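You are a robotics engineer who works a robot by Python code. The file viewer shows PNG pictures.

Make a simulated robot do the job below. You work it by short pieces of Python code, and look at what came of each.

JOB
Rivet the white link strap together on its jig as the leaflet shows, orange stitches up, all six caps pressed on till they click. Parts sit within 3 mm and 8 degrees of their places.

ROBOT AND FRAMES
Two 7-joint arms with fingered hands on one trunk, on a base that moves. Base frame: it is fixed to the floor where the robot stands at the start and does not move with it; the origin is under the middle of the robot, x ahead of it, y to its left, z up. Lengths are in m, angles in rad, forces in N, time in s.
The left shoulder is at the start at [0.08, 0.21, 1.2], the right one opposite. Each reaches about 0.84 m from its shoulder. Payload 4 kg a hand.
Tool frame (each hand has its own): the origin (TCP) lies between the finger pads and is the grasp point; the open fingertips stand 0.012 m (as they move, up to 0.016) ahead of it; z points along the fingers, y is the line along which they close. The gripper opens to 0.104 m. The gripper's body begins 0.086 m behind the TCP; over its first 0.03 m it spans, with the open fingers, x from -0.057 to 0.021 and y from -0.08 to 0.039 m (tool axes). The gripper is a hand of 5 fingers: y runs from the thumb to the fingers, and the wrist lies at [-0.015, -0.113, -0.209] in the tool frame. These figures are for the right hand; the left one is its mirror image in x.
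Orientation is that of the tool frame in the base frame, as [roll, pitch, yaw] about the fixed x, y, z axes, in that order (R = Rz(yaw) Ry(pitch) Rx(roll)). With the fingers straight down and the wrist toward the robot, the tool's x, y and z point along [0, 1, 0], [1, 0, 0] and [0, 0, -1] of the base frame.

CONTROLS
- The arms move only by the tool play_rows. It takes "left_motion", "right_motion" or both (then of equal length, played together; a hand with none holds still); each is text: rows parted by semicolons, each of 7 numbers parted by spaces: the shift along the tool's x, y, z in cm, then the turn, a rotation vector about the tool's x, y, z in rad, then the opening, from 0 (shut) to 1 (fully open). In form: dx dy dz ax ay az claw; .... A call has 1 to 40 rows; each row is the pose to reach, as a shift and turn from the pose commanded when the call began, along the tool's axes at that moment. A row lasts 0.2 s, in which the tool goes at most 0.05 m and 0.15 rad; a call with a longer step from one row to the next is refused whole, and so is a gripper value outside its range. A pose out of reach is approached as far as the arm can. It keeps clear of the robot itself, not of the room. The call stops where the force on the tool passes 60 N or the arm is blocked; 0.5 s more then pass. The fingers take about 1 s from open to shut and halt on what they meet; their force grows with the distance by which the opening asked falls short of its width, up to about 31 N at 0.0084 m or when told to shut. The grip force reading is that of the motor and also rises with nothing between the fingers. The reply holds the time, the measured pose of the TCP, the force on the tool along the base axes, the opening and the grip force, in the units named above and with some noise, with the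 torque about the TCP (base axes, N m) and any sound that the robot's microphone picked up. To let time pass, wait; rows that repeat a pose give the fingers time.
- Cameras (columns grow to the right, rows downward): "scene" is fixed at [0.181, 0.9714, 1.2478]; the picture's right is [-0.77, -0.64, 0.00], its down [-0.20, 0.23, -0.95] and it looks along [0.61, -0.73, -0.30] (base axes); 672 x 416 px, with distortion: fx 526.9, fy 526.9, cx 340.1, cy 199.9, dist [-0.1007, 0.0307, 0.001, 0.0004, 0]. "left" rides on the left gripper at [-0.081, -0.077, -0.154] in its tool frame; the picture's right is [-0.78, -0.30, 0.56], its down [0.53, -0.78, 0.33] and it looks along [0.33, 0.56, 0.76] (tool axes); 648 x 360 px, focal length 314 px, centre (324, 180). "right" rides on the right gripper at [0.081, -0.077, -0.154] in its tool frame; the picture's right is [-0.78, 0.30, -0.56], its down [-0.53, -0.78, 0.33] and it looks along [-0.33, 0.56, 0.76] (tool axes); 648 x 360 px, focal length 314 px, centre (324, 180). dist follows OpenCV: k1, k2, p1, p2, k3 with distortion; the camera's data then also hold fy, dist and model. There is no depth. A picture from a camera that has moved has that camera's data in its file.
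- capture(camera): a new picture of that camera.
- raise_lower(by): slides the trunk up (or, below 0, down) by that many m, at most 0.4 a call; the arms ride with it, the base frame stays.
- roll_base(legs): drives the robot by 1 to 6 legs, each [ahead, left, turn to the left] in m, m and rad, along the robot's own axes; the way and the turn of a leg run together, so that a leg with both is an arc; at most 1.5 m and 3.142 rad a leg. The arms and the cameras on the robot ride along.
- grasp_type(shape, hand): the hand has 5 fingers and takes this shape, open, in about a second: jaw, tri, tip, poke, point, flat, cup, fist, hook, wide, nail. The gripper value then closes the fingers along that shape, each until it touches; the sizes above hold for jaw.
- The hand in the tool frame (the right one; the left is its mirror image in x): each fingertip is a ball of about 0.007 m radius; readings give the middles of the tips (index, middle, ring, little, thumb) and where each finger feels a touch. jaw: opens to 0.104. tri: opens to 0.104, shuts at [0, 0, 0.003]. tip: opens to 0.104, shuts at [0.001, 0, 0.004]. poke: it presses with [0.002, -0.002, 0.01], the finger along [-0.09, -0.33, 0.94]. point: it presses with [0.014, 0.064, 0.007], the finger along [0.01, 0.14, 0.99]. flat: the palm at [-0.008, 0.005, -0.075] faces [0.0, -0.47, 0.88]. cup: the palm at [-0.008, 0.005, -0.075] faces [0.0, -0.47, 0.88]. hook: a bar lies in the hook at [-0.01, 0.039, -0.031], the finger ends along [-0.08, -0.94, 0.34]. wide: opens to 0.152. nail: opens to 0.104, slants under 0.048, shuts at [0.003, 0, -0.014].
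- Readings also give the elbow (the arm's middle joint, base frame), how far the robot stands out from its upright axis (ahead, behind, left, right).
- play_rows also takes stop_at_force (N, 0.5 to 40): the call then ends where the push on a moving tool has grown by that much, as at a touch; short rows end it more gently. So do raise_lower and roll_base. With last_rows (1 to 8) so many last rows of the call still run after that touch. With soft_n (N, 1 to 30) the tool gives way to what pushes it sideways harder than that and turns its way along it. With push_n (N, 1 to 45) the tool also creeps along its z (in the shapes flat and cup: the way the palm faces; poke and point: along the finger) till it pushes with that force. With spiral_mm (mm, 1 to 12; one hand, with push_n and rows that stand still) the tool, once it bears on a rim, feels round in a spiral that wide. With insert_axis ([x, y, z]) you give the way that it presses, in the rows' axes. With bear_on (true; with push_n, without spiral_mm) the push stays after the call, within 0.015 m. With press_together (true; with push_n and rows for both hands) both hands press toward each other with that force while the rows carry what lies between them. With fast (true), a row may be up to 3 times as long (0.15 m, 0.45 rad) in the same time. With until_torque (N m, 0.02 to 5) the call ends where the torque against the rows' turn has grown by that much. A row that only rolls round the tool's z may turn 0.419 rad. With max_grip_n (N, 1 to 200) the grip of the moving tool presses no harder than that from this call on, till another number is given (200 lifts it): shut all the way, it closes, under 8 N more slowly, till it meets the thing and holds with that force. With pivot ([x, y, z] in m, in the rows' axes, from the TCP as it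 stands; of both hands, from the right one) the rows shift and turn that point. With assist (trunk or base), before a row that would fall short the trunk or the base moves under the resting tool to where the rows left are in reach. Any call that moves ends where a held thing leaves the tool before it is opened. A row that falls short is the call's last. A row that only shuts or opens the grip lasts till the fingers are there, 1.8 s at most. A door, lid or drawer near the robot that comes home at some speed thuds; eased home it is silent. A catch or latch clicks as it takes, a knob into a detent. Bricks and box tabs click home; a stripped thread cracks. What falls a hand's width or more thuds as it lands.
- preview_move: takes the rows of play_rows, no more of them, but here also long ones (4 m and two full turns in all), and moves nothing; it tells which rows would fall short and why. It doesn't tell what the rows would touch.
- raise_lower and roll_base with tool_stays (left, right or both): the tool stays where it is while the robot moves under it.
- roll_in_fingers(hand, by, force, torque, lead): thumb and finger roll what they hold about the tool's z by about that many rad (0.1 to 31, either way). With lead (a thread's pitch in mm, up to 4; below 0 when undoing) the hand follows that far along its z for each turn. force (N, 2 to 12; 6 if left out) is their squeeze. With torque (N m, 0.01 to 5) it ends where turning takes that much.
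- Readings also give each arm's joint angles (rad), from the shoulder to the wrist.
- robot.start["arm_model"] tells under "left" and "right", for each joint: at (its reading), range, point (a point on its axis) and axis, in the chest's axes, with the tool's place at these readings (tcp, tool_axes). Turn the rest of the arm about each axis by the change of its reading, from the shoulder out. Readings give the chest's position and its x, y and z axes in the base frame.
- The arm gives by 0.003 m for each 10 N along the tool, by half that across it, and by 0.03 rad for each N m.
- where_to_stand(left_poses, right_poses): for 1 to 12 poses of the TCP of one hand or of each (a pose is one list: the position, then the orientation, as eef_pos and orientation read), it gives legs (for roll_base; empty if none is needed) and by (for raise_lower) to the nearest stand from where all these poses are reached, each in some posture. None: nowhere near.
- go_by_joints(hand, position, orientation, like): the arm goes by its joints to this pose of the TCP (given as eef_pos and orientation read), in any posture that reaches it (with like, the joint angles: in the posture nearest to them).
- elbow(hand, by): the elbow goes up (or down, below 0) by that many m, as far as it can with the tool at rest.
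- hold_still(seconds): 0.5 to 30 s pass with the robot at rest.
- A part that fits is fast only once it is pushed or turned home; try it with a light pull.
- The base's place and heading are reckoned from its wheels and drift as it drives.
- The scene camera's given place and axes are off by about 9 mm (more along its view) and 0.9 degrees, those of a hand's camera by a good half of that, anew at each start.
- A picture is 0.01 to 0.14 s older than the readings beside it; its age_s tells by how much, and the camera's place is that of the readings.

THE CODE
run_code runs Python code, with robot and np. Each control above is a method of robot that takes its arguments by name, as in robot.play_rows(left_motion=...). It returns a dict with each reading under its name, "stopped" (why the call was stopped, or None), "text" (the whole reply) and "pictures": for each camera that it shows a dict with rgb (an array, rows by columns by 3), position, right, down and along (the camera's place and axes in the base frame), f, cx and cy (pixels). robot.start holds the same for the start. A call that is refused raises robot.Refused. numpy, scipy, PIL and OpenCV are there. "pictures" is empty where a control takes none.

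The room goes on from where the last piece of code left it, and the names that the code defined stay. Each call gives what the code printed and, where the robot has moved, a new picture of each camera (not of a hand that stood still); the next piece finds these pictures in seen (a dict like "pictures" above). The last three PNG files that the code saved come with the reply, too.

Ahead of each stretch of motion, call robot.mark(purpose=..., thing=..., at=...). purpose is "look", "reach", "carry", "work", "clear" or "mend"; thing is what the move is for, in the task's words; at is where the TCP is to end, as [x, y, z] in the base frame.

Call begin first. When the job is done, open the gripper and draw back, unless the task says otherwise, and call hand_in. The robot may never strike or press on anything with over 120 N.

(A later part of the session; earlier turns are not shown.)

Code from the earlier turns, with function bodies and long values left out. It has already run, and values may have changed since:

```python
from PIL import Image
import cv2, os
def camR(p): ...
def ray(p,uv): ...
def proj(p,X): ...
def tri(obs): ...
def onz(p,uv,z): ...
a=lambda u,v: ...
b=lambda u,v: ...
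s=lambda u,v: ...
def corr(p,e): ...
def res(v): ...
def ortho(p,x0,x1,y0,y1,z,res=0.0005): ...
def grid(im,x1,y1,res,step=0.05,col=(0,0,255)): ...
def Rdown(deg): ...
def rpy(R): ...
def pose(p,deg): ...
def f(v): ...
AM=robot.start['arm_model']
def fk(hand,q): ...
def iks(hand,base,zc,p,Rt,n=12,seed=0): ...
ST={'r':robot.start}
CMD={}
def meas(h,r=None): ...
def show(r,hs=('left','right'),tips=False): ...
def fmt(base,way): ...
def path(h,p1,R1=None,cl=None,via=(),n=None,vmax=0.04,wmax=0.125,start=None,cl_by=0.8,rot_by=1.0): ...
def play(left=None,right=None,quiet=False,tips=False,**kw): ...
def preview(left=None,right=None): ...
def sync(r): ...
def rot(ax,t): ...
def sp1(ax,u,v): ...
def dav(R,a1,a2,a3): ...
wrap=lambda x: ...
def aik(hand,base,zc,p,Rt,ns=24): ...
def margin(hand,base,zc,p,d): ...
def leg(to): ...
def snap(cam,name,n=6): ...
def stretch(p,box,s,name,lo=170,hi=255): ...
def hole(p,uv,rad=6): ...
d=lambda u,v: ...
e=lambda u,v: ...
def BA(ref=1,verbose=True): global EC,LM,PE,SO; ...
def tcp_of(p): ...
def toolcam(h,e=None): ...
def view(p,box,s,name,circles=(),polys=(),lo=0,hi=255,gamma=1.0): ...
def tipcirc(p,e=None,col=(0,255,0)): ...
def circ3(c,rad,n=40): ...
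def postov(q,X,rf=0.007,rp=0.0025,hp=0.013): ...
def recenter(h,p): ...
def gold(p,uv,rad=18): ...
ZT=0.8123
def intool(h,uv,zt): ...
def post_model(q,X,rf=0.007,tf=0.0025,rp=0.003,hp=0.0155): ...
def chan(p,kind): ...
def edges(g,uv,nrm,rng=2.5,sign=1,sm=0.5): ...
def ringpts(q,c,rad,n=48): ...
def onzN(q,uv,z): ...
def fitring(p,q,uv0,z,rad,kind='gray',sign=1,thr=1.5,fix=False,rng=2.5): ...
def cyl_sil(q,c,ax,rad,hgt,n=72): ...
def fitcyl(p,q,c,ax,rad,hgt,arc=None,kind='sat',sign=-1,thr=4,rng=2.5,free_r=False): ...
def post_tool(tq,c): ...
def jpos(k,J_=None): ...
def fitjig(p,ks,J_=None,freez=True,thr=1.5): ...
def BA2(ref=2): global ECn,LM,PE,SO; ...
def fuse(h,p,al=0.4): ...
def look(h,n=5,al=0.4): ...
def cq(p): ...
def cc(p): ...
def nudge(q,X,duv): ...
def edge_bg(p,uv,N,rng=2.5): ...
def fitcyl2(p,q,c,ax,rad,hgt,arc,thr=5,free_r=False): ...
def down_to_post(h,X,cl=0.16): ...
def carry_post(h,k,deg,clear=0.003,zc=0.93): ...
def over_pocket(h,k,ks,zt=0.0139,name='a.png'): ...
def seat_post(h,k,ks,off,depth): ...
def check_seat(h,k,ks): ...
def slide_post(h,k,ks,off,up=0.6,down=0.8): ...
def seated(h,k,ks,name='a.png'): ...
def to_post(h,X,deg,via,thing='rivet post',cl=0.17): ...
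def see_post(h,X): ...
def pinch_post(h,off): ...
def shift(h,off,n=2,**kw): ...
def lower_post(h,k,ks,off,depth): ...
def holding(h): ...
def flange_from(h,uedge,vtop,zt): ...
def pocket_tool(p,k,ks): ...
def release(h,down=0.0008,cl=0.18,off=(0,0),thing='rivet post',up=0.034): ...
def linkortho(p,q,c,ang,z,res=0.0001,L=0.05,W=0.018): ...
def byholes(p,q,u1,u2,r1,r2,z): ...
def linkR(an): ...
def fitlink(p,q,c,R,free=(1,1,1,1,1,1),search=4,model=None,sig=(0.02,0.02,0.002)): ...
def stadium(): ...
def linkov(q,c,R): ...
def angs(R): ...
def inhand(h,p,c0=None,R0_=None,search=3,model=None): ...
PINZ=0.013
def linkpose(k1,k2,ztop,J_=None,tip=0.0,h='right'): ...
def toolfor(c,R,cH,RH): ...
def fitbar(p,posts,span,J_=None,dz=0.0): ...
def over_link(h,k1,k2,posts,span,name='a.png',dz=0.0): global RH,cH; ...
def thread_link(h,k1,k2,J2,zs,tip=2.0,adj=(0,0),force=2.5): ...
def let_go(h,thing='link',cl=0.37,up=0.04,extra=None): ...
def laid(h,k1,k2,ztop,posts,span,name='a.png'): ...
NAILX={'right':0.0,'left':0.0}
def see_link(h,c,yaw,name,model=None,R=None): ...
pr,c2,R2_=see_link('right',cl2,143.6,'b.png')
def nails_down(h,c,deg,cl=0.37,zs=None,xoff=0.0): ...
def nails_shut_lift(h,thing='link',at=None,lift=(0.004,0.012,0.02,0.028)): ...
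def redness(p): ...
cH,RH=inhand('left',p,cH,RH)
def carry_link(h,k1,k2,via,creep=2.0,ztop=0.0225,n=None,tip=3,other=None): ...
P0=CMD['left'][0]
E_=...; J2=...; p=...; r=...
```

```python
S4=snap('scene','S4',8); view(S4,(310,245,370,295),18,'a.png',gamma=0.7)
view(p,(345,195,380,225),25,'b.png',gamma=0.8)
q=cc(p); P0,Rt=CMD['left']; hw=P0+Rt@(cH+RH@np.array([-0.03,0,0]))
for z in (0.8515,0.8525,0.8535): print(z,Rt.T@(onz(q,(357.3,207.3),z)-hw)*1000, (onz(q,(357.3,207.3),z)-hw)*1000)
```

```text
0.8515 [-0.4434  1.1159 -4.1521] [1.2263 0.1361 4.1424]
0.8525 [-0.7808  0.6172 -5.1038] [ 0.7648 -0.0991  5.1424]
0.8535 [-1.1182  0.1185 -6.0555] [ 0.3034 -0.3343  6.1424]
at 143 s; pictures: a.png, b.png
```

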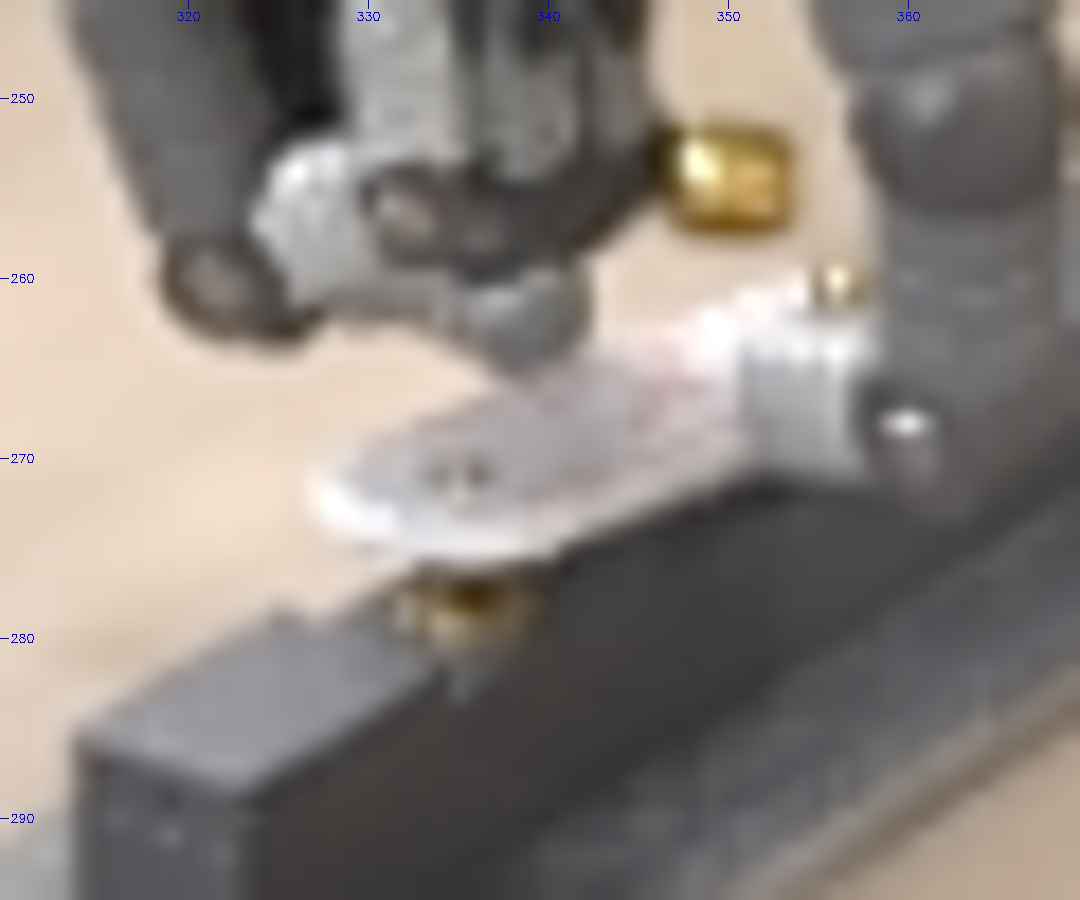

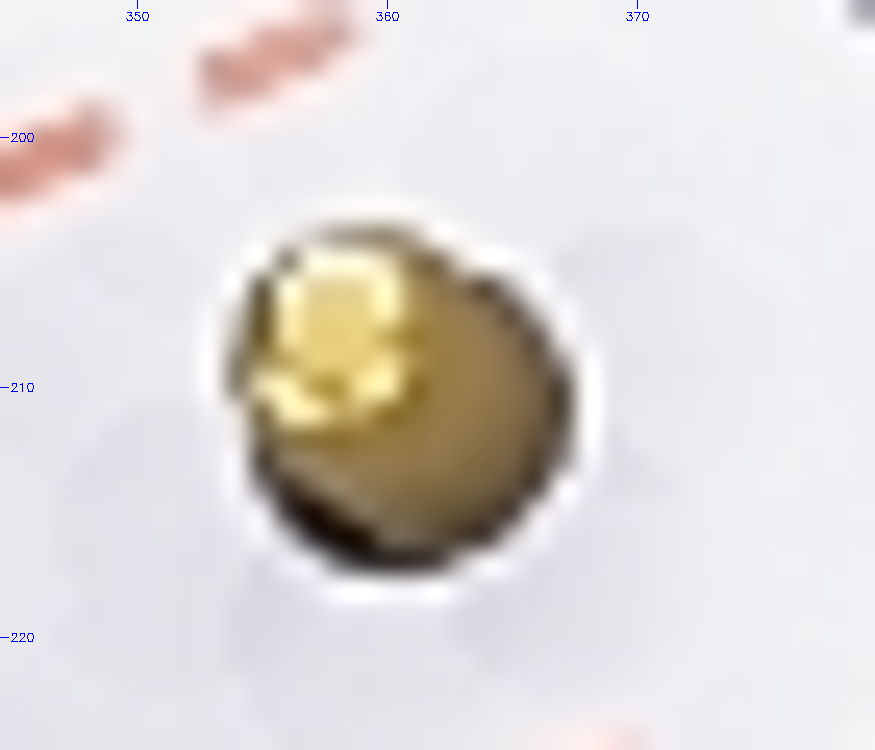

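```python
r=thread_link('left',1,2,J2,[(10.6,5),(9.3,5),(8,5)])
p,J2,E_=over_link('left',1,2,[3,4],(2.5,4.5))
S4=snap('scene','S4',8); view(S4,(310,245,370,295),18,'b.png',gamma=0.7)
```

```text
first step [-0.1262 -0.6841 -0.0981]
t 143.5 stopped None {'left_touch': [[0.0013, 0.0114, -0.0079], None, None, None, [0.0024, -0.0131, -0.0079]]}
  left [0.7462 0.3142 0.8396] dir 4.97 z [ 0.03  -0.132 -0.991] F [-0.2, 0.3, 0.2] gap 0.0205 g 4.8 q [ 1.22  0.82 -1.78  1.95  0.39 -1.13  0.91] el [0.4078, 0.5519, 0.9963]
    [[-0.0014, 0.0165, -0.0136], [0.0092, -0.0025, -0.0575], [0.0256, -0.005, -0.0641], [0.0372, -0.0062, -0.0685], [-0.0004, -0.0191, -0.015]]
in hand [-0.0816 -0.3594 -7.9129] turn about tool x,y,z [ 0.02 13.2   1.83] 23 0.047
bar: half width -0.56 res 0.05 posts [[-0.47, 0.19], [-0.11, -0.11]] [0.7609 0.0457 0.8395] yaw 0.0608
 pin 1 from hole (tool mm) [-0.4  -0.91 -5.37]
 pin 2 from hole (tool mm) [ -1.45  -0.88 -11.  ]
at 144 s; pictures: scene, a.png, b.png
```

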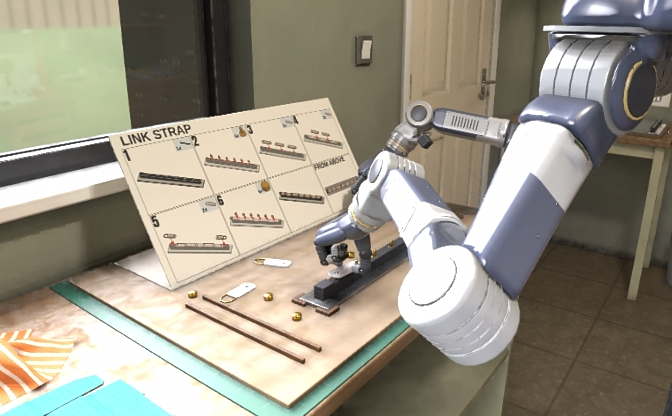

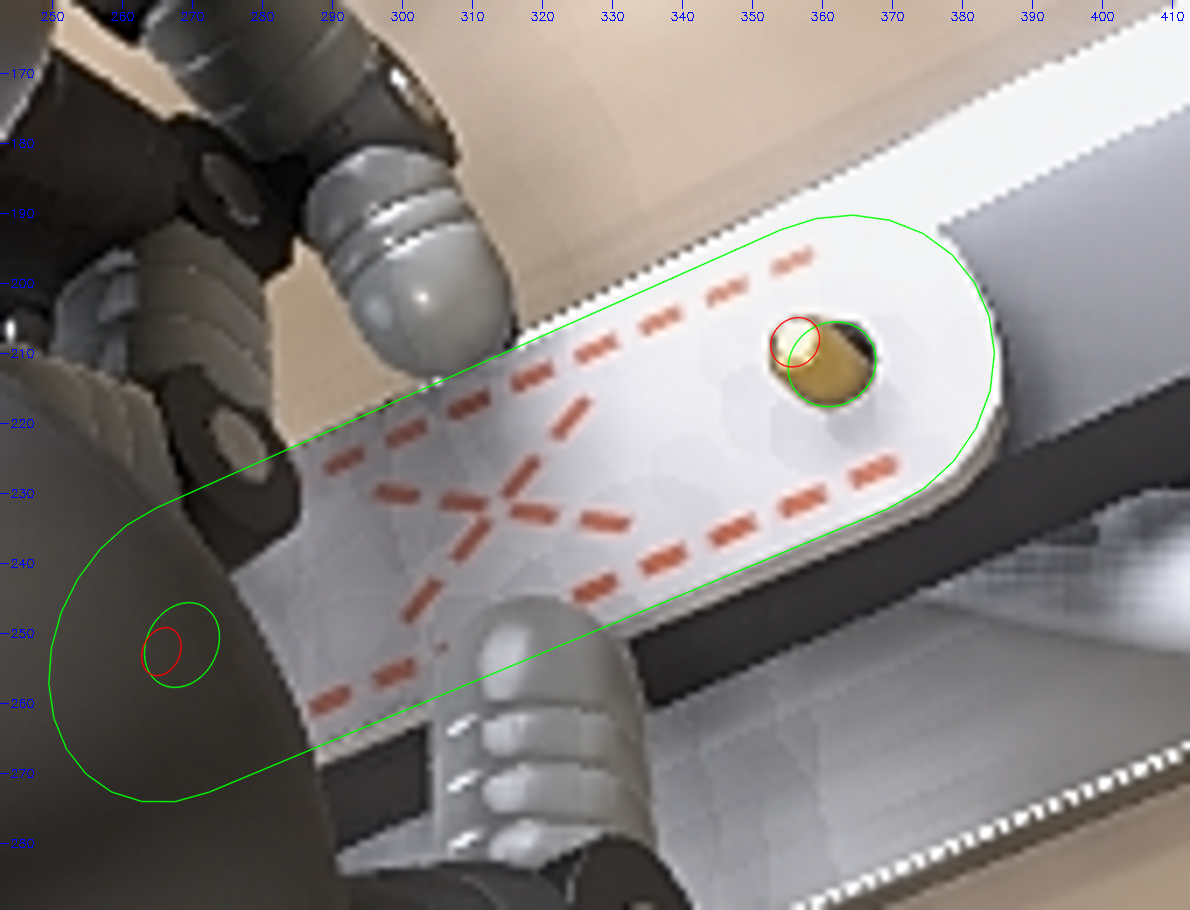

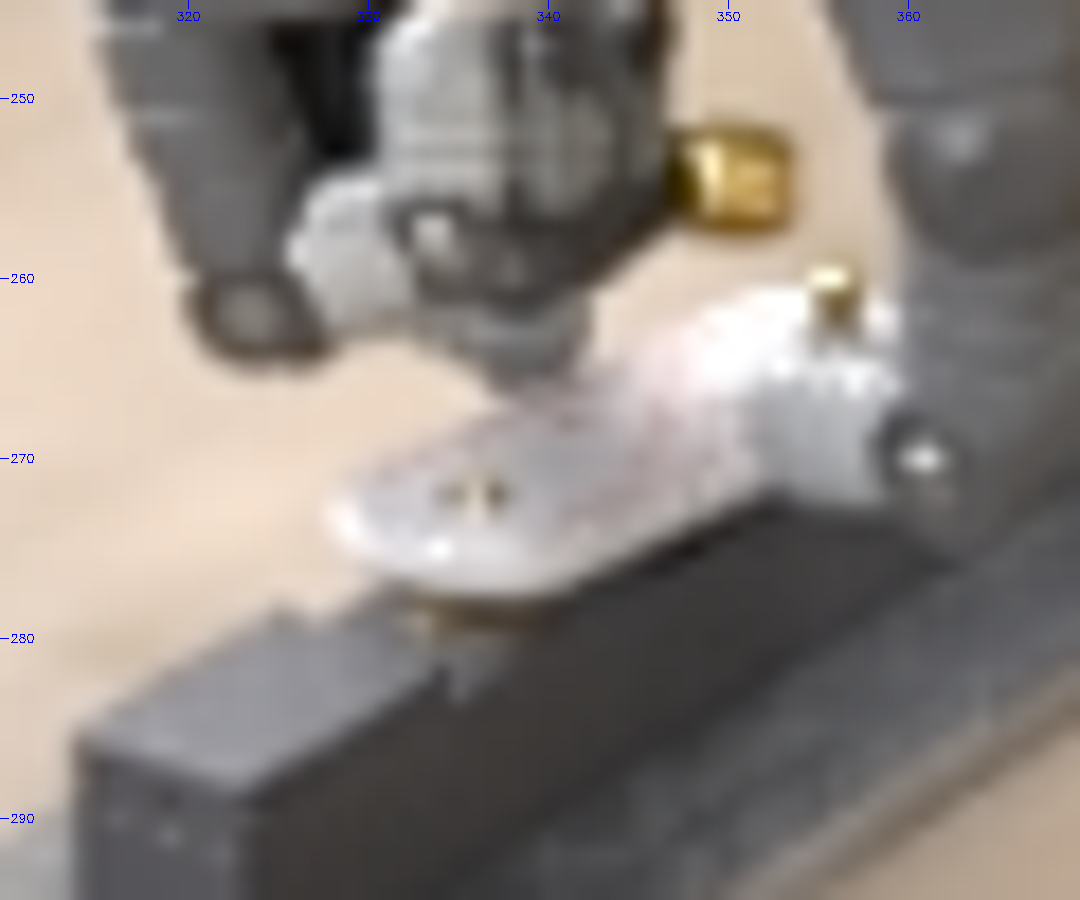

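```python
r=thread_link('left',1,2,J2,[(6.8,5.3),(5.4,5.3),(4.2,5.3),(3.3,5.3),(2.8,5.3)],adj=(0,0.2))
p,J2,E_=over_link('left',1,2,[3,4],(2.5,4.5))
S4=snap('scene','S4',8); view(S4,(310,245,370,295),18,'b.png',gamma=0.7)
```

```text
first step [-0.9645  0.366  -0.9737]
t 144.9 stopped None {'left_touch': [[0.0012, 0.0123, -0.0084], None, None, None, [0.0016, -0.0151, -0.0082]]}
  left [0.7452 0.3162 0.8351] dir 5.48 z [ 0.009 -0.137 -0.99 ] F [0.1, -0.2, -0.5] gap 0.0201 g 5.1 q [ 1.22  0.82 -1.78  1.94  0.41 -1.14  0.9 ] el [0.4086, 0.5489, 0.9989]
    [[-0.0028, 0.0169, -0.0128], [0.0092, -0.0025, -0.0575], [0.0256, -0.005, -0.0641], [0.0372, -0.0062, -0.0685], [-0.0004, -0.0191, -0.015]]
in hand [ 0.1653 -0.3046 -7.7325] turn about tool x,y,z [-0.21  8.52  1.91] 23 0.054
bar: half width -0.59 res 0.06 posts [[-0.46, 0.16], [0.03, -0.09]] [0.7599 0.0457 0.8395] yaw 0.0539
 pin 1 from hole (tool mm) [ -2.67   0.68 -12.67]
 pin 2 from hole (tool mm) [ -2.75   0.23 -13.34]
at 145 s; pictures: scene, left, a.png, b.png
```

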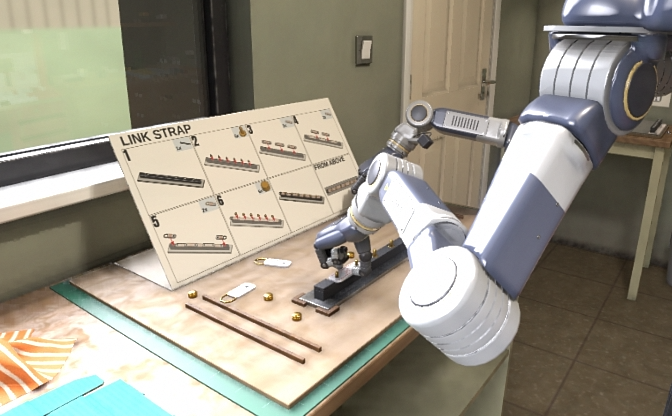

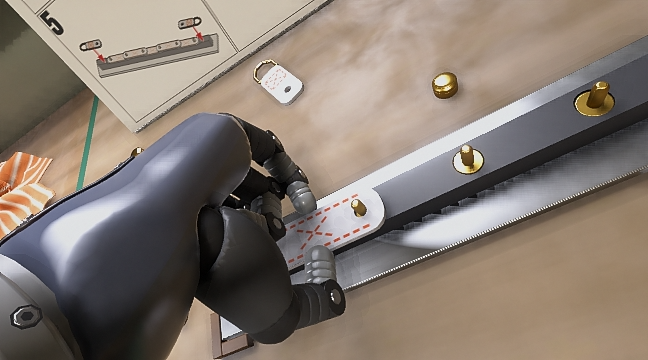

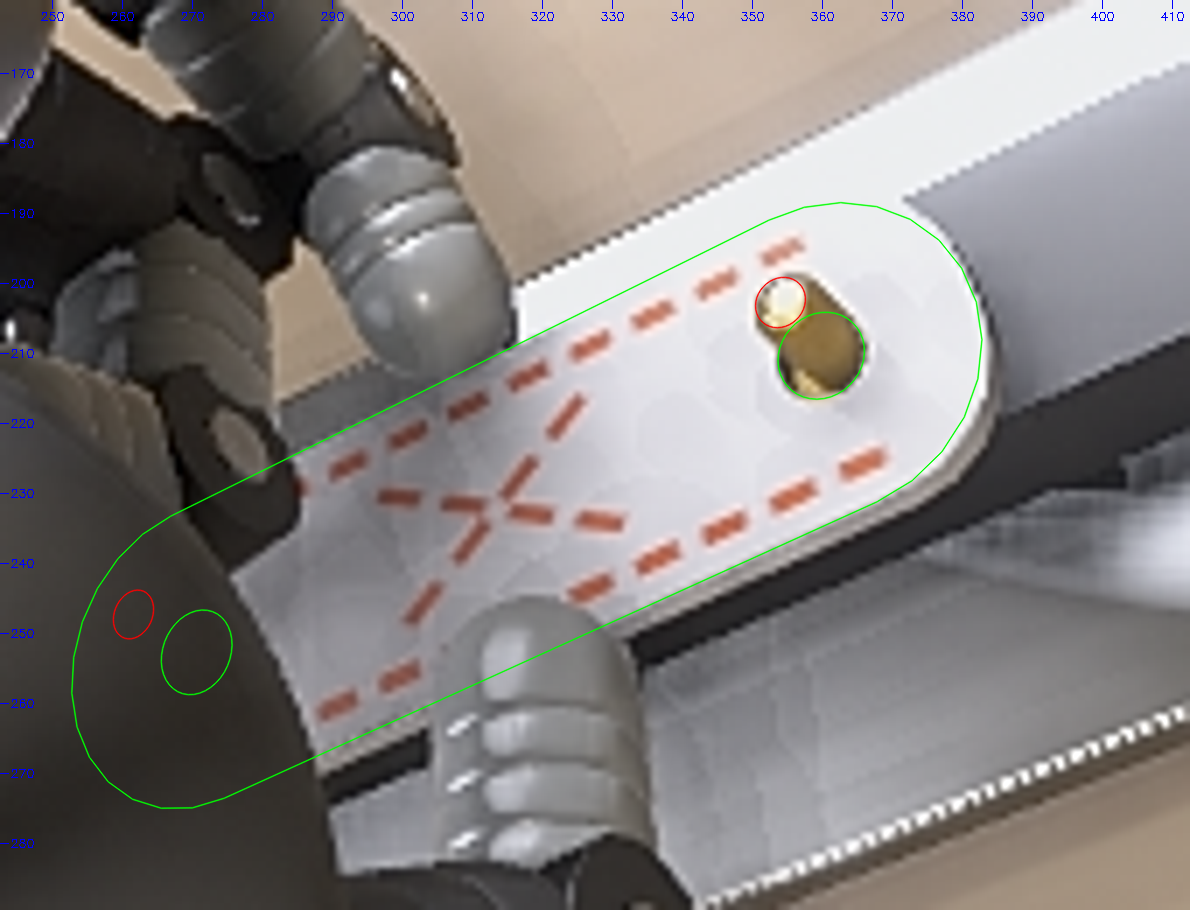

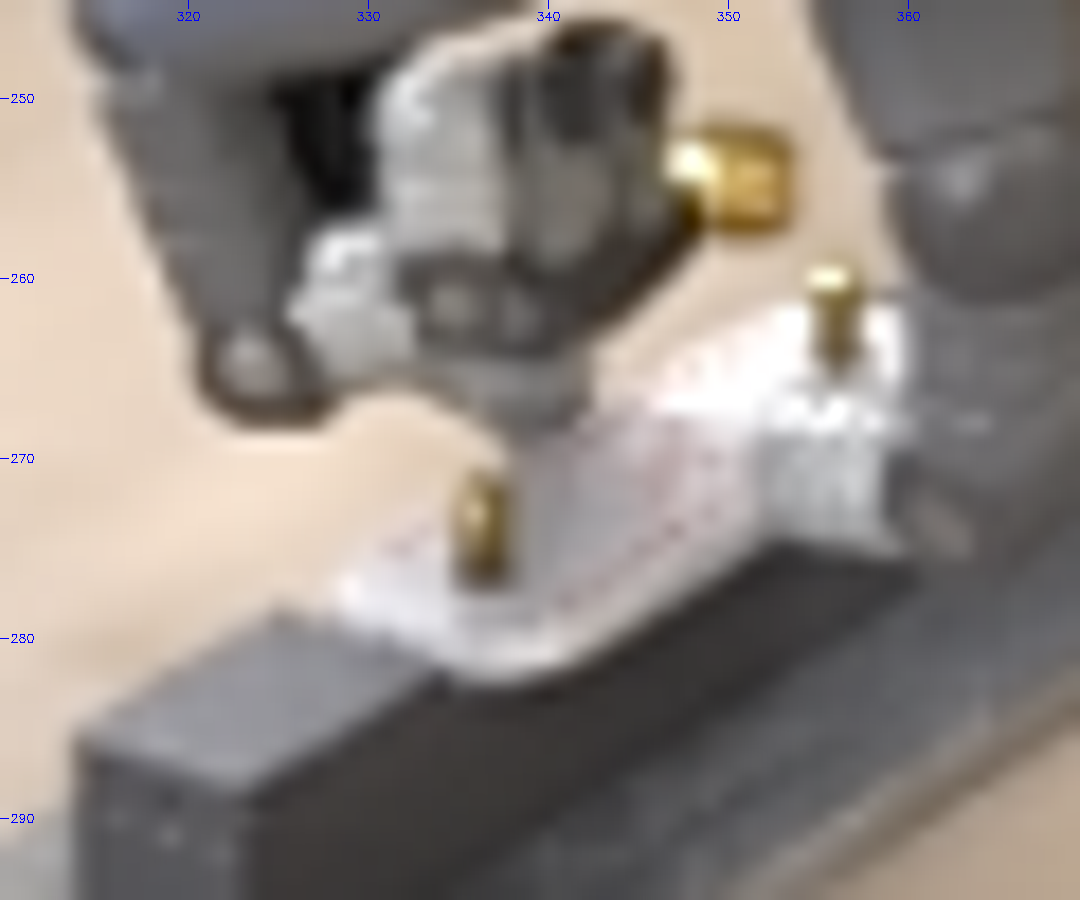

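```python
let_go('left')
p,J2=laid('left',1,2,0.003,[3,4],(2.5,4.5))
s=snap('scene','S_a'); Image.fromarray(s['rgb']).resize((1344,832),Image.BICUBIC).save('b.png')
```

```text
t 147.2 stopped None {}
  left [0.7449 0.3161 0.8749] dir 5.51 z [ 0.001 -0.001 -1.   ] F [-0.2, -0.5, -0.2] gap 0.0379 g 0.1 q [ 1.05  0.9  -1.66  2.    0.39 -1.38  0.96] el [0.4499, 0.5505, 1.0171]
bar: half width -0.57 res 0.05 posts [[-0.38, 0.15], [-0.12, -0.02]] [0.7602 0.0457 0.8395] yaw 0.0556
link off its place (mm) [-0.9  1.2  0.2] yaw 93.60 pitch 0.53 roll 0.12 (27, 0.0320050451967262)
Traceback (most recent call last):
  File "code100", line 3, in <module>
    s=snap('scene','S_a'); Image.fromarray(s['rgb']).resize((1344,832),Image.BICUBIC).save('b.png')
                           ~~~~~~~~~~~~~~~^^^^^^^^^^
TypeError: Cannot handle this data type: (1, 1, 3), <f4
at 147 s; pictures: scene, left, a.png
```

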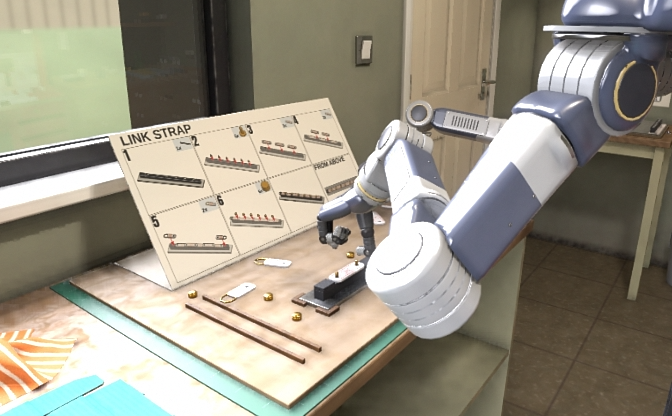

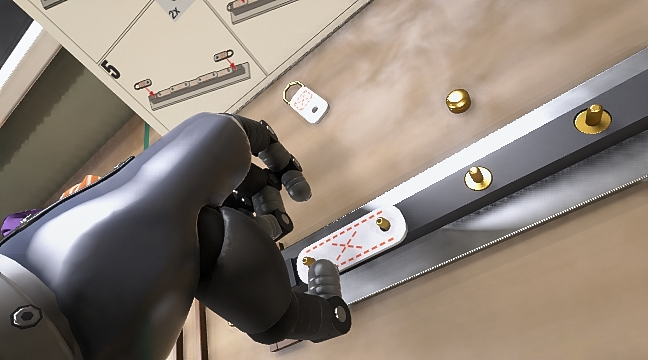

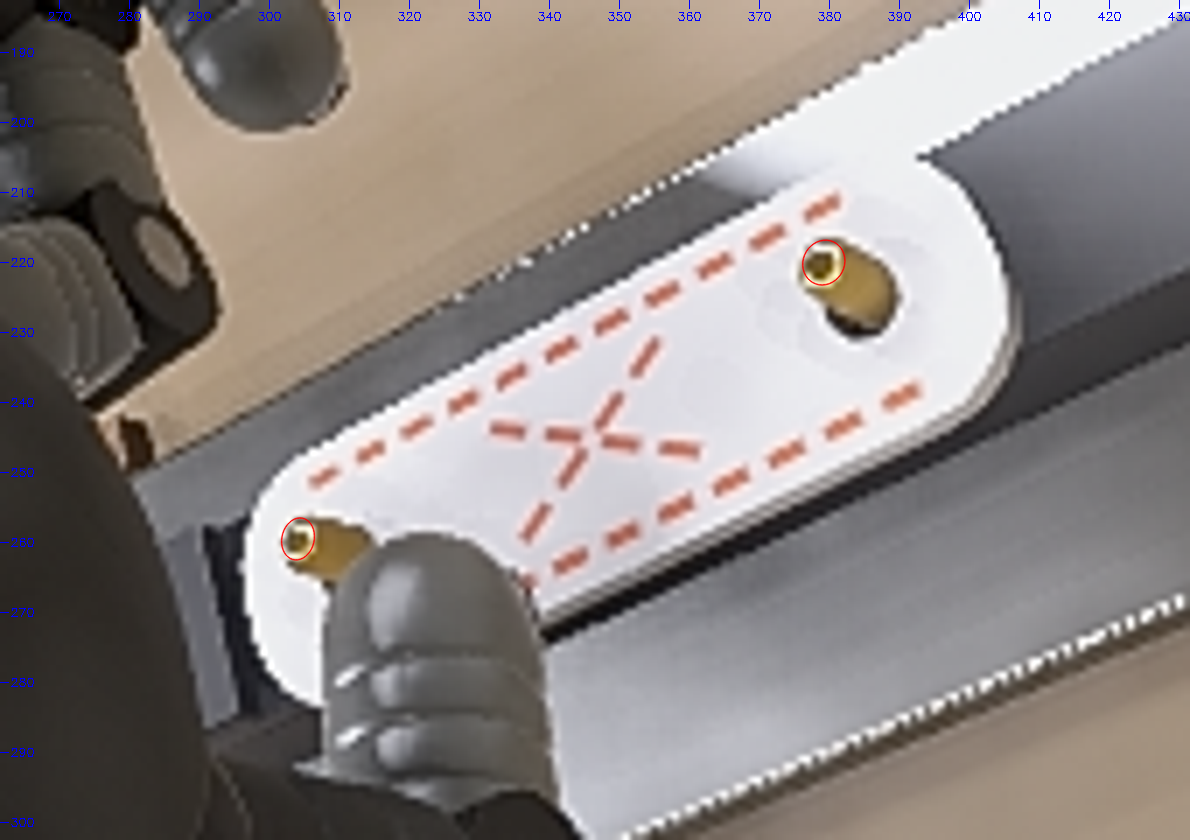

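```python
p,c2,R2=see_link('right',c2,143.4,'a.png')
base=(0.295,0.115,np.radians(3.7))
r=ST['r']; print([k for k in r if 'chest' in k or 'base' in k or 'trunk' in k]); print({k:r[k] for k in r if 'chest' in k or 'base' in k or 'trunk' in k})
def marg2(hand,base,zc,p,Rt):
    o,D=aik(hand,base,zc,p,Rt); sg=1 if hand=='left' else -1; Rb=rot(np.array([0,0,1.]),base[2])
    o=[t for t in o if sg*(Rb.T@(t[2]-[base[0],base[1],0]))[1]>0.15 and t[2][2]>0.9]
    return (round(max([t[0] for t in o]),2) if o else -9),round(D,3)
def Rtilt(d,tl): return Rdown(d)@rot(np.array([0,1.,0]),np.radians(tl))
for zc in (1.2,1.1):
  for tl in (0,-10,10,-20,20):
    print(zc,tl,'T1 left115',marg2('left',base,zc,[0.91,0.331,0.808],Rtilt(115,tl)),'place3',marg2('left',base,zc,[0.762,0.032,0.84],Rtilt(3,tl)),'T1 left-65',marg2('left',base,zc,[0.91,0.331,0.808],Rtilt(-65,tl)),'place-177',marg2('left',base,zc,[0.762,0.032,0.84],Rtilt(-177,tl)),'T1 right115',marg2('right',base,zc,[0.91,0.331,0.808],Rtilt(115,tl)))
print(Rtilt(3,10)[:,2])
print(np.array(AM['left']['range']))
```

```text
right [ 0.915  -0.0015  0.816 ] yaw 143.50 pitch -0.08 roll 0.69 (27, 0.034897281862896534)
['trunk travel left (down, up)', 'chest position', 'chest axes']
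{'trunk travel left (down, up)': [-0.574, 0.266], 'chest position': [0.2992, 0.1156, 1.1976], 'chest axes': [[0.998, 0.0625, -0.0027], [-0.0625, 0.998, 0.0], [0.0027, 0.0002, 1.0]]}
1.2 0 T1 left115 (-9, np.float64(0.623)) place3 (np.float64(0.64), np.float64(0.435)) T1 left-65 (np.float64(0.71), np.float64(0.56)) place-177 (-9, np.float64(0.62)) T1 right115 (-9, np.float64(0.695))
1.2 -10 T1 left115 (np.float64(0.2), np.float64(0.597)) place3 (np.float64(0.69), np.float64(0.413)) T1 left-65 (np.float64(0.25), np.float64(0.595)) place-177 (-9, np.float64(0.641)) T1 right115 (-9, np.float64(0.66))
1.2 10 T1 left115 (-9, np.float64(0.652)) place3 (np.float64(0.57), np.float64(0.461)) T1 left-65 (np.float64(0.97), np.float64(0.527)) place-177 (-9, np.float64(0.601)) T1 right115 (-9, np.float64(0.731))
1.2 -20 T1 left115 (np.float64(0.29), np.float64(0.576)) place3 (np.float64(0.79), np.float64(0.396)) T1 left-65 (-9, np.float64(0.631)) place-177 (-9, np.float64(0.664)) T1 right115 (-9, np.float64(0.628))
1.2 20 T1 left115 (-9, np.float64(0.683)) place3 (np.float64(0.25), np.float64(0.49)) T1 left-65 (np.float64(1.11), np.float64(0.497)) place-177 (np.float64(0.36), np.float64(0.586)) T1 right115 (-9, np.float64(0.767))
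1.1 0 T1 left115 (-9, np.float64(0.601)) place3 (np.float64(0.54), np.float64(0.411)) T1 left-65 (np.float64(0.81), np.float64(0.536)) place-177 (-9, np.float64(0.603)) T1 right115 (-9, np.float64(0.675))
1.1 -10 T1 left115 (np.float64(0.28), np.float64(0.573)) place3 (np.float64(0.58), np.float64(0.386)) T1 left-65 (np.float64(0.6), np.float64(0.571)) place-177 (-9, np.float64(0.624)) T1 right115 (-9, np.float64(0.639))
1.1 10 T1 left115 (-9, np.float64(0.631)) place3 (np.float64(0.42), np.float64(0.438)) T1 left-65 (np.float64(0.93), np.float64(0.501)) place-177 (-9, np.float64(0.584)) T1 right115 (-9, np.float64(0.712))
1.1 -20 T1 left115 (np.float64(0.18), np.float64(0.549)) place3 (np.float64(0.73), np.float64(0.365)) T1 left-65 (-9, np.float64(0.607)) place-177 (-9, np.float64(0.646)) T1 right115 (-9, np.float64(0.605))
1.1 20 T1 left115 (-9, np.float64(0.662)) place3 (np.float64(0.11), np.float64(0.467)) T1 left-65 (np.float64(0.96), np.float64(0.468)) place-177 (np.float64(0.35), np.float64(0.567)) T1 right115 (-9, np.float64(0.748))
[-0.0091  0.1734 -0.9848]
[[-1.8675  1.8675]
 [-1.1519  2.1642]
 [-2.5656  2.5656]
 [ 0.0349  2.5656]
 [-2.8623  2.8623]
 [-2.0071  2.0071]
 [-3.002   3.002 ]]
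at 147 s; pictures: a.png
```

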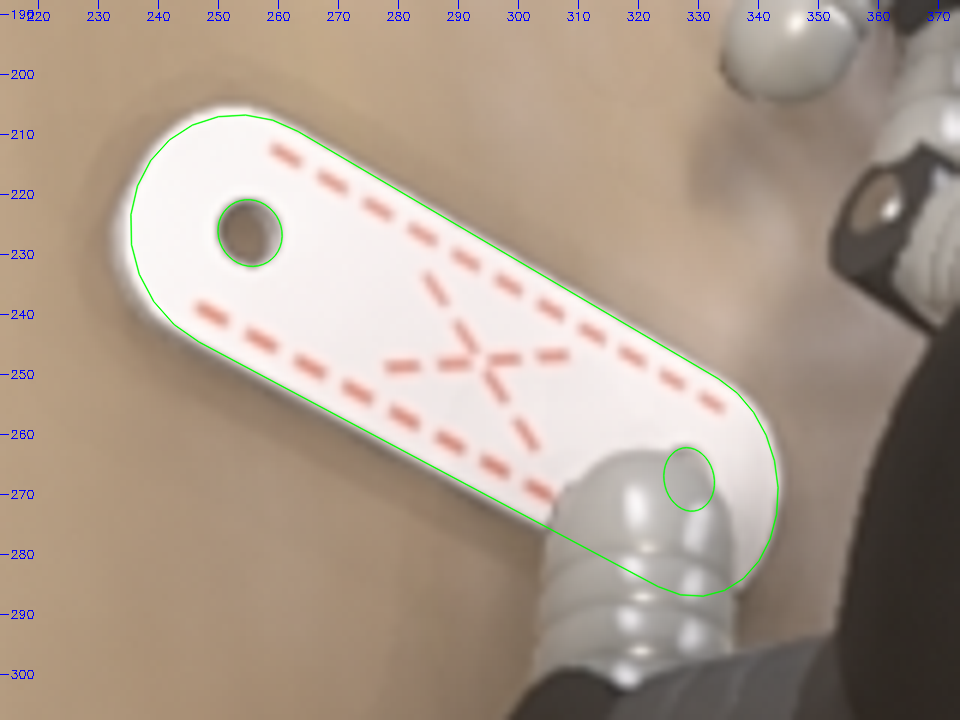

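```python
c2=np.array([0.9151,-0.0017,ZT])
robot.mark(purpose='reach',thing='lower link for posts 3-4',at=[0.915,-0.002,0.808])
Rt=Rdown(53.5); t=np.array([c2[0],c2[1],ZT-0.0072+0.003])-Rt@np.array([NAILX['right'],-0.0007,0]); P0=CMD['right'][0]
wl=path('left',[0.874,0.452,0.853],Rdown(5),0.37,via=[[0.80,0.37,0.895],[0.874,0.452,0.88]],n=7)
wr=path('right',t,Rt,0.37,via=[[t[0],t[1],P0[2]-0.012]],n=7)
play(left=wl,right=wr,tips=True)
P0,Rt=CMD['right']; r=play(right=[(P0-[0,0,0.001*min(k,1)],Rt,0.37) for k in range(1,6)],push_n=3)
ok=nails_shut_lift('right','lower link for posts 3-4',at=list(jpos(3.5)))
if ok:
    p=look('right'); cH,RH=inhand('right',p); view(p,(235,160,405,290),7,'a.png',polys=linkov(toolcam('right'),cH,RH),gamma=0.8)
pT=look('left'); view(pT,(240,140,440,300),6,'b.png',gamma=1.0)
```

```text
t 149.7 stopped None {}
  left [0.8722 0.4493 0.8541] dir 4.88 z [-0.004 -0.    -1.   ] F [0.9, 0.0, 0.5] gap 0.0379 g 0.1 q [ 0.98  1.06 -1.45  1.4   0.77 -1.    0.49] el [0.4762, 0.566, 1.0496]
    [[-0.0012, 0.0275, -0.0134], [0.0087, -0.0032, -0.0474], [0.0256, -0.0072, -0.0552], [0.0359, -0.0084, -0.0624], [-0.001, -0.0271, -0.0147]]
  right [ 0.9167 -0.0005  0.808 ] dir 53.64 z [-0.002 -0.001 -1.   ] F [0.3, -0.4, -0.2] gap 0.0378 g 0.1 q [ 0.53  0.85 -0.94  1.03  1.07 -1.1  -0.73] el [0.5772, -0.2031, 0.994]
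    [[0.0013, 0.0258, -0.0125], [-0.009, -0.0049, -0.0471], [-0.0242, -0.0065, -0.0561], [-0.0373, -0.0077, -0.0607], [0.0008, -0.0274, -0.0132]]
t 151.0 stopped None {'right_touch': [[0.0052, 0.0223, -0.0058], None, None, None, None]}
  right [ 0.9168 -0.001   0.805 ] dir 53.58 z [ 0.  0. -1.] F [0.8, 0.5, 2.4] gap 0.0386 g 0.1 q [ 0.53  0.85 -0.94  1.02  1.07 -1.09 -0.74] el [0.5726, -0.201, 0.9901]
t 152.5 stopped None {'right_touch': [[0.0, 0.0124, -0.0096], None, None, None, [0.0, -0.0144, -0.009]]}
  right [ 0.9147 -0.0012  0.8039] dir 53.58 z [-0.001 -0.001 -1.   ] F [-0.4, -0.3, 4.1] gap 0.0219 g 5.6 q [ 0.52  0.85 -0.94  1.02  1.07 -1.09 -0.74] el [0.5726, -0.201, 0.9901]
    [[0.0035, 0.017, -0.014], [-0.0082, -0.0034, -0.0497], [-0.0239, -0.0072, -0.0588], [-0.0362, -0.0075, -0.0641], [0.003, -0.0201, -0.0149]]
t 153.7 stopped None {'right_touch': [[-0.0001, 0.0115, -0.0076], None, None, None, [0.0005, -0.0135, -0.0074]]}
  right [ 0.9174 -0.0035  0.8318] dir 53.58 z [-0.002 -0.001 -1.   ] F [-0.8, 0.1, -0.2] gap 0.02 g 4.6 q [ 0.54  0.88 -0.93  1.07  1.06 -1.16 -0.69] el [0.5794, -0.2089, 0.9982]
    [[0.0028, 0.0174, -0.0124], [-0.0092, -0.003, -0.0566], [-0.0248, -0.0064, -0.0639], [-0.0368, -0.0061, -0.0692], [0.004, -0.0198, -0.0148]]
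in hand [-0.2702 -0.9302 -9.909 ] turn about tool x,y,z [ 0.64 -3.62  0.38] 23 0.056
at 154 s; pictures: scene, right, left, a.png, b.png
```

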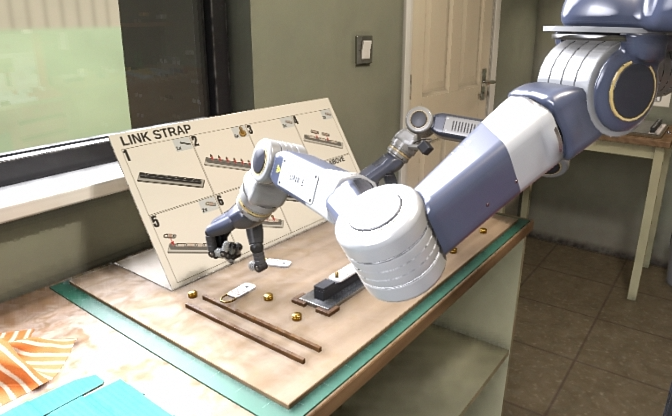

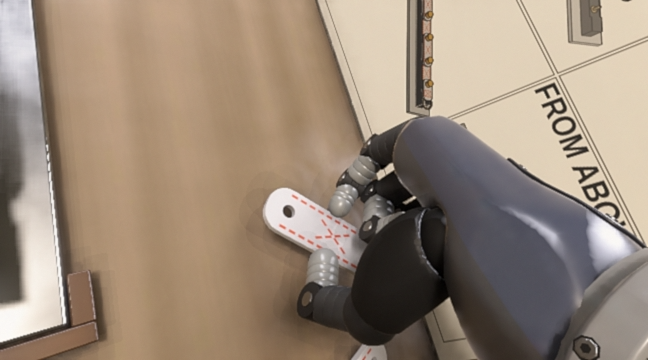

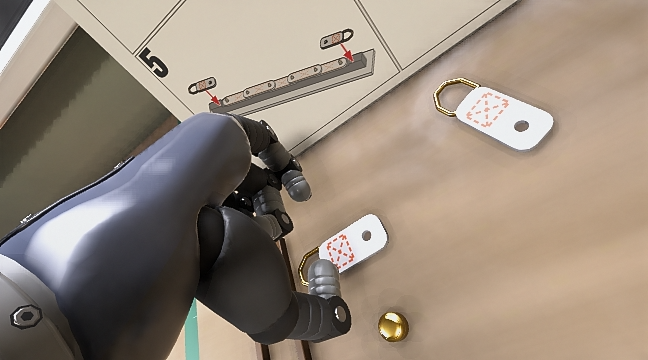

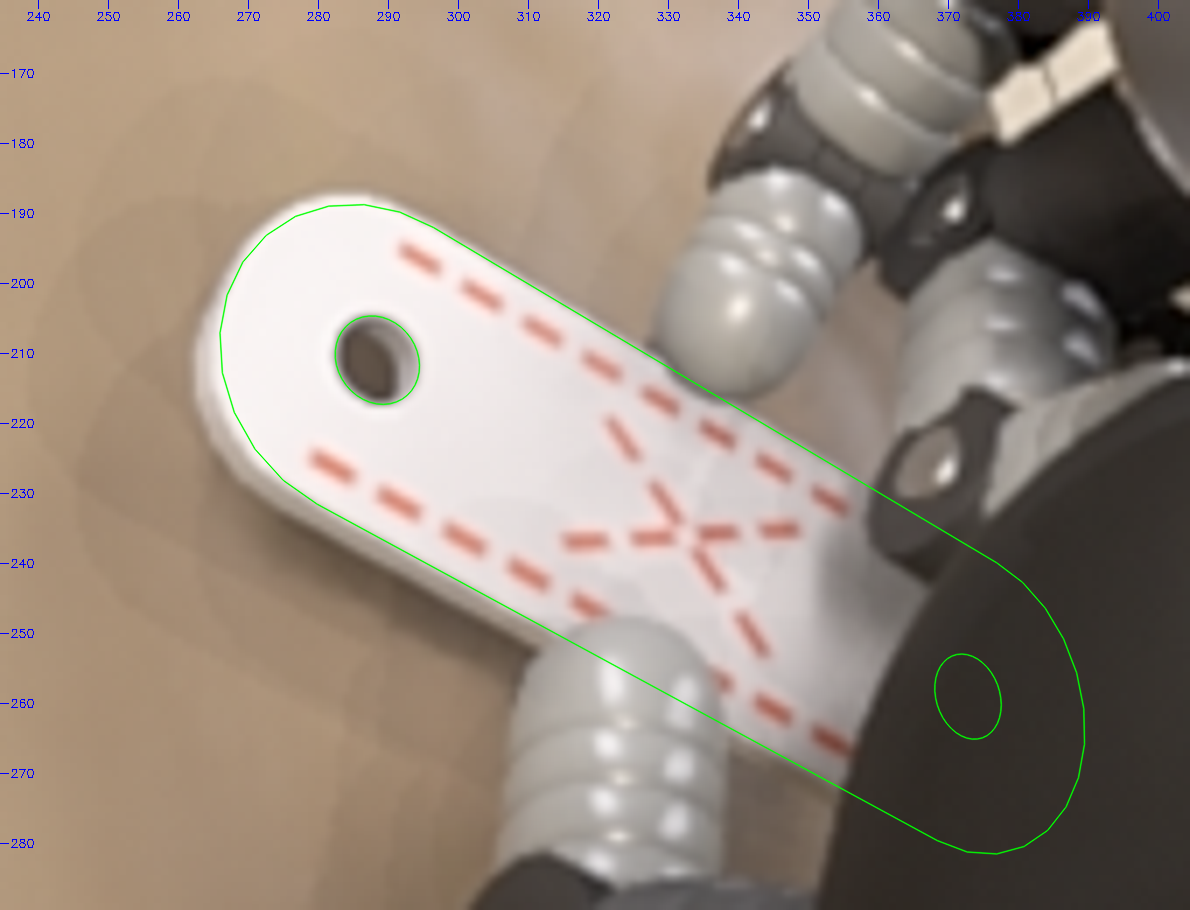

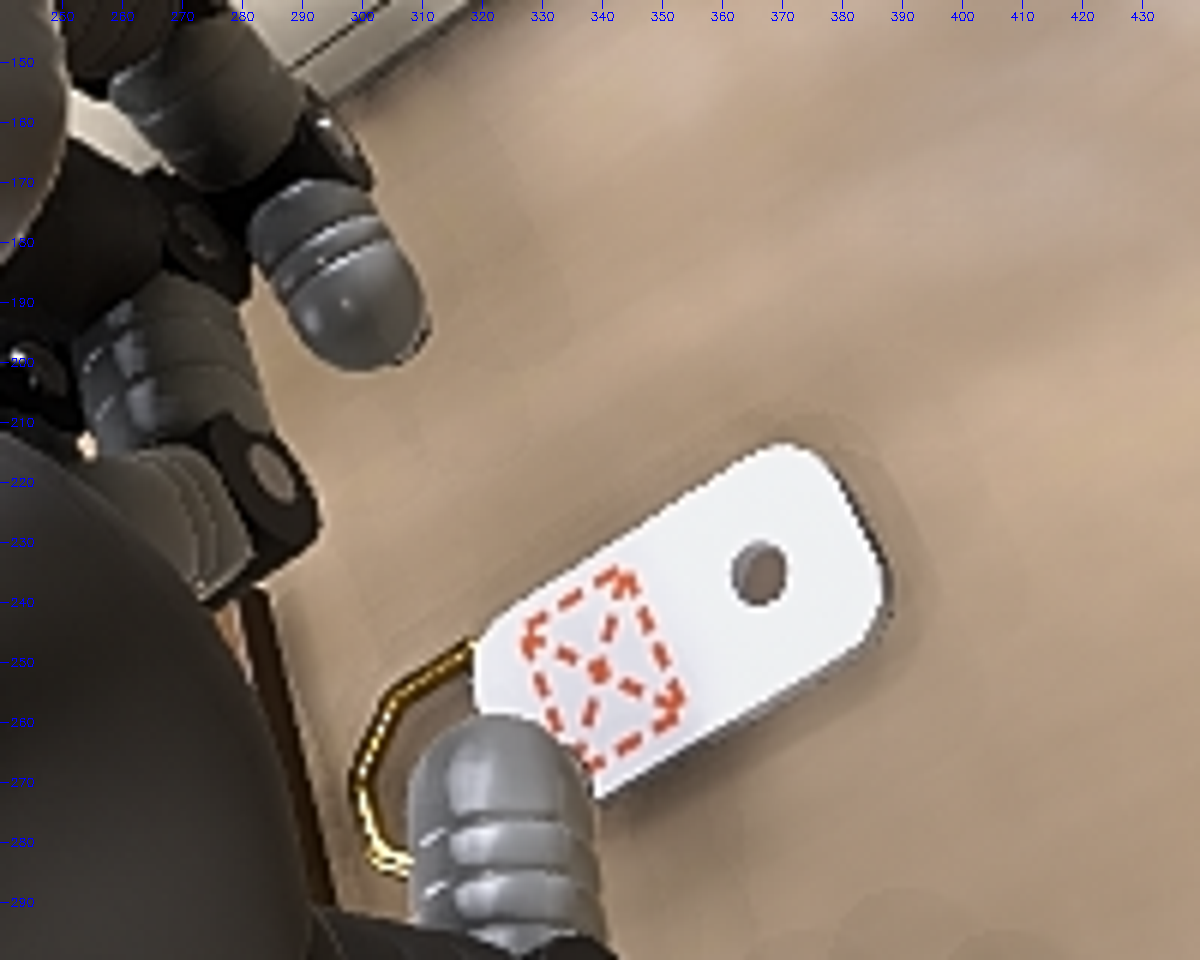

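```python
carry_link('right',3,4,[[0.905,0.02,0.885]],creep=5)
p,J2,E_=over_link('right',3,4,[3],(2.3,3.0))
```

```text
t 157.4 stopped None {'right_touch': [[-0.0016, 0.0122, -0.0075], None, None, None, [-0.0012, -0.014, -0.0077]]}
  right [0.7551 0.1972 0.8506] dir 3.72 z [ 0.007  0.097 -0.995] F [0.0, 0.5, 0.2] gap 0.02 g 4.5 q [ 0.07  0.58 -1.07  1.66 -0.01 -1.51  1.07] el [0.5469, -0.1068, 0.945]
in hand [-0.184  -0.6205 -9.1909] turn about tool x,y,z [ 0.35 -9.38  0.41] 23 0.092
bar: half width -0.52 res 0.05 posts [[0.23, 0.34]] [0.7608 0.0462 0.8395] yaw 0.0589
 pin 3 from hole (tool mm) [ 0.1  -2.09  3.46]
 pin 4 from hole (tool mm) [-0.42 -1.95  7.4 ]
at 157 s; pictures: scene, right, a.png
```

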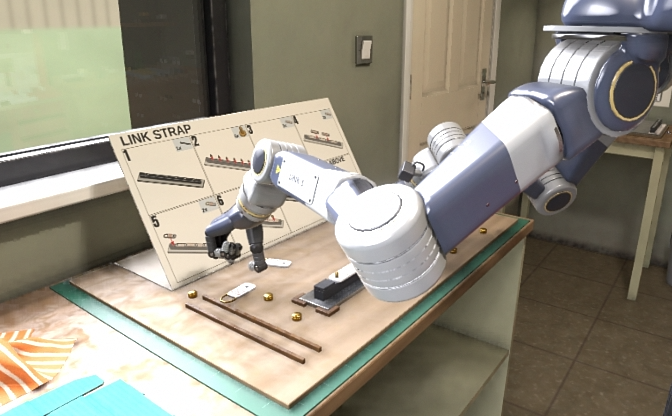

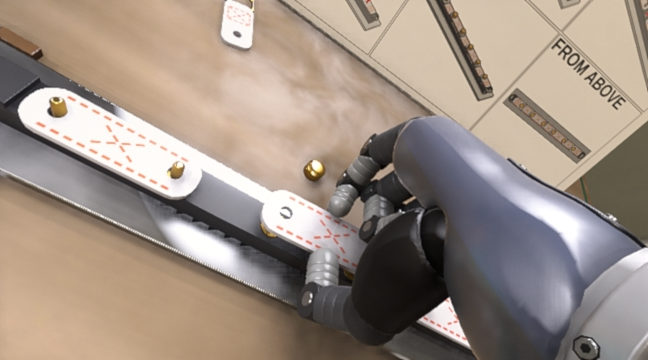

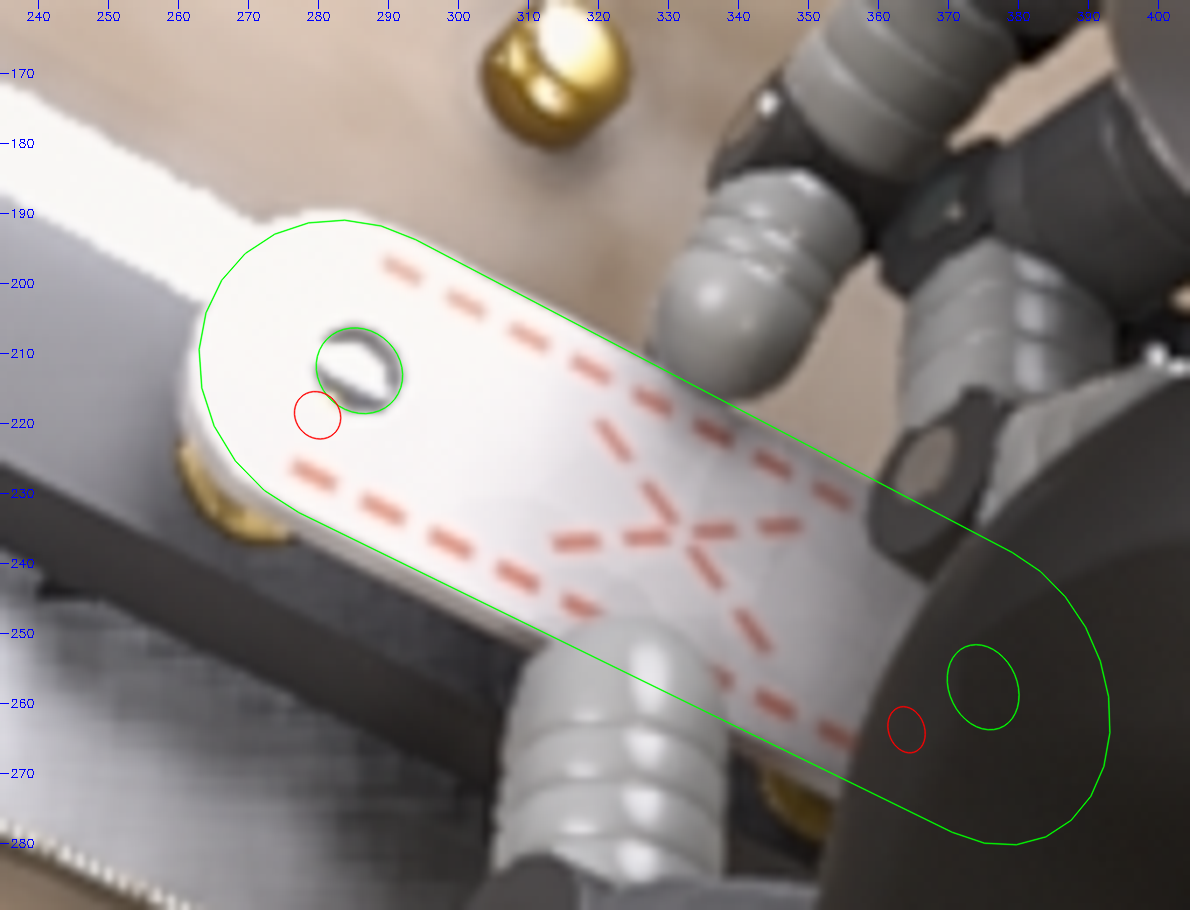

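```python
q=cc(p)
print(PINZ)
for k in (1,2):
    o=fitcyl(p,q,jpos(k,J2)+[0,0,0.0035],[0,0,1],0.003,0.008,rng=3,free_r=False); o2=fitcyl2(p,q,o[0],[0,0,1],0.003,0.008,(0,359)); print(k,((o[0]-jpos(k,J2))*1000).round(2),o[1:4],((o2[0]-jpos(k,J2))*1000).round(2),o2[1:4])
c,R=linkpose(1,2,0.003,J2); o=fitlink(p,q,c,R,search=2); print('link off its place (mm)',((o[0]-c)*1000).round(1),angs(o[1]),o[2:])
o=fitlink(p,q,c,R,search=2,free=(1,1,0,0,0,1)); print('link off its place (mm)',((o[0]-c)*1000).round(1),angs(o[1]),o[2:])
J3=fitbar(p,[],(2.25,2.7),J_=J2)
view(p,(10,70,300,250),4.5,'a.png',polys=[(proj(q,circ3(jpos(k,J2)+[0,0,PINZ],0.002)),(255,0,0)) for k in range(1,7)]+[(proj(q,circ3(jpos(k,J2),0.007)),(0,255,0)) for k in range(3,5)]+[(proj(q,np.array([jpos(0,J2),jpos(4,J2)])+[sx,0,0]),(0,255,255)) for sx in (-0.0105,0.0105)],gamma=0.8)
```

```text
0.013
1 [-0.95  1.26  3.5 ] (0.003, 45, 0.2245843561070366) [-0.23  0.86  3.5 ] (0.003, 70, 0.40230700490108456)
2 [-0.38  0.72  3.5 ] (0.003, 64, 0.3988113770783002) [-0.34  0.57  3.5 ] (0.003, 72, 0.3266020005592265)
link off its place (mm) [-1.3  1.2  1.7] yaw 93.64 pitch 0.32 roll 0.54 (30, 0.045047293357185936)
link off its place (mm) [-0.6  1.8  0. ] yaw 93.44 pitch 0.00 roll 0.00 (30, 0.24301809474921043)
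bar: half width -0.52 res 0.06 posts [] [0.7599 0.0462 0.8395] yaw 0.0545
at 157 s; pictures: a.png
```

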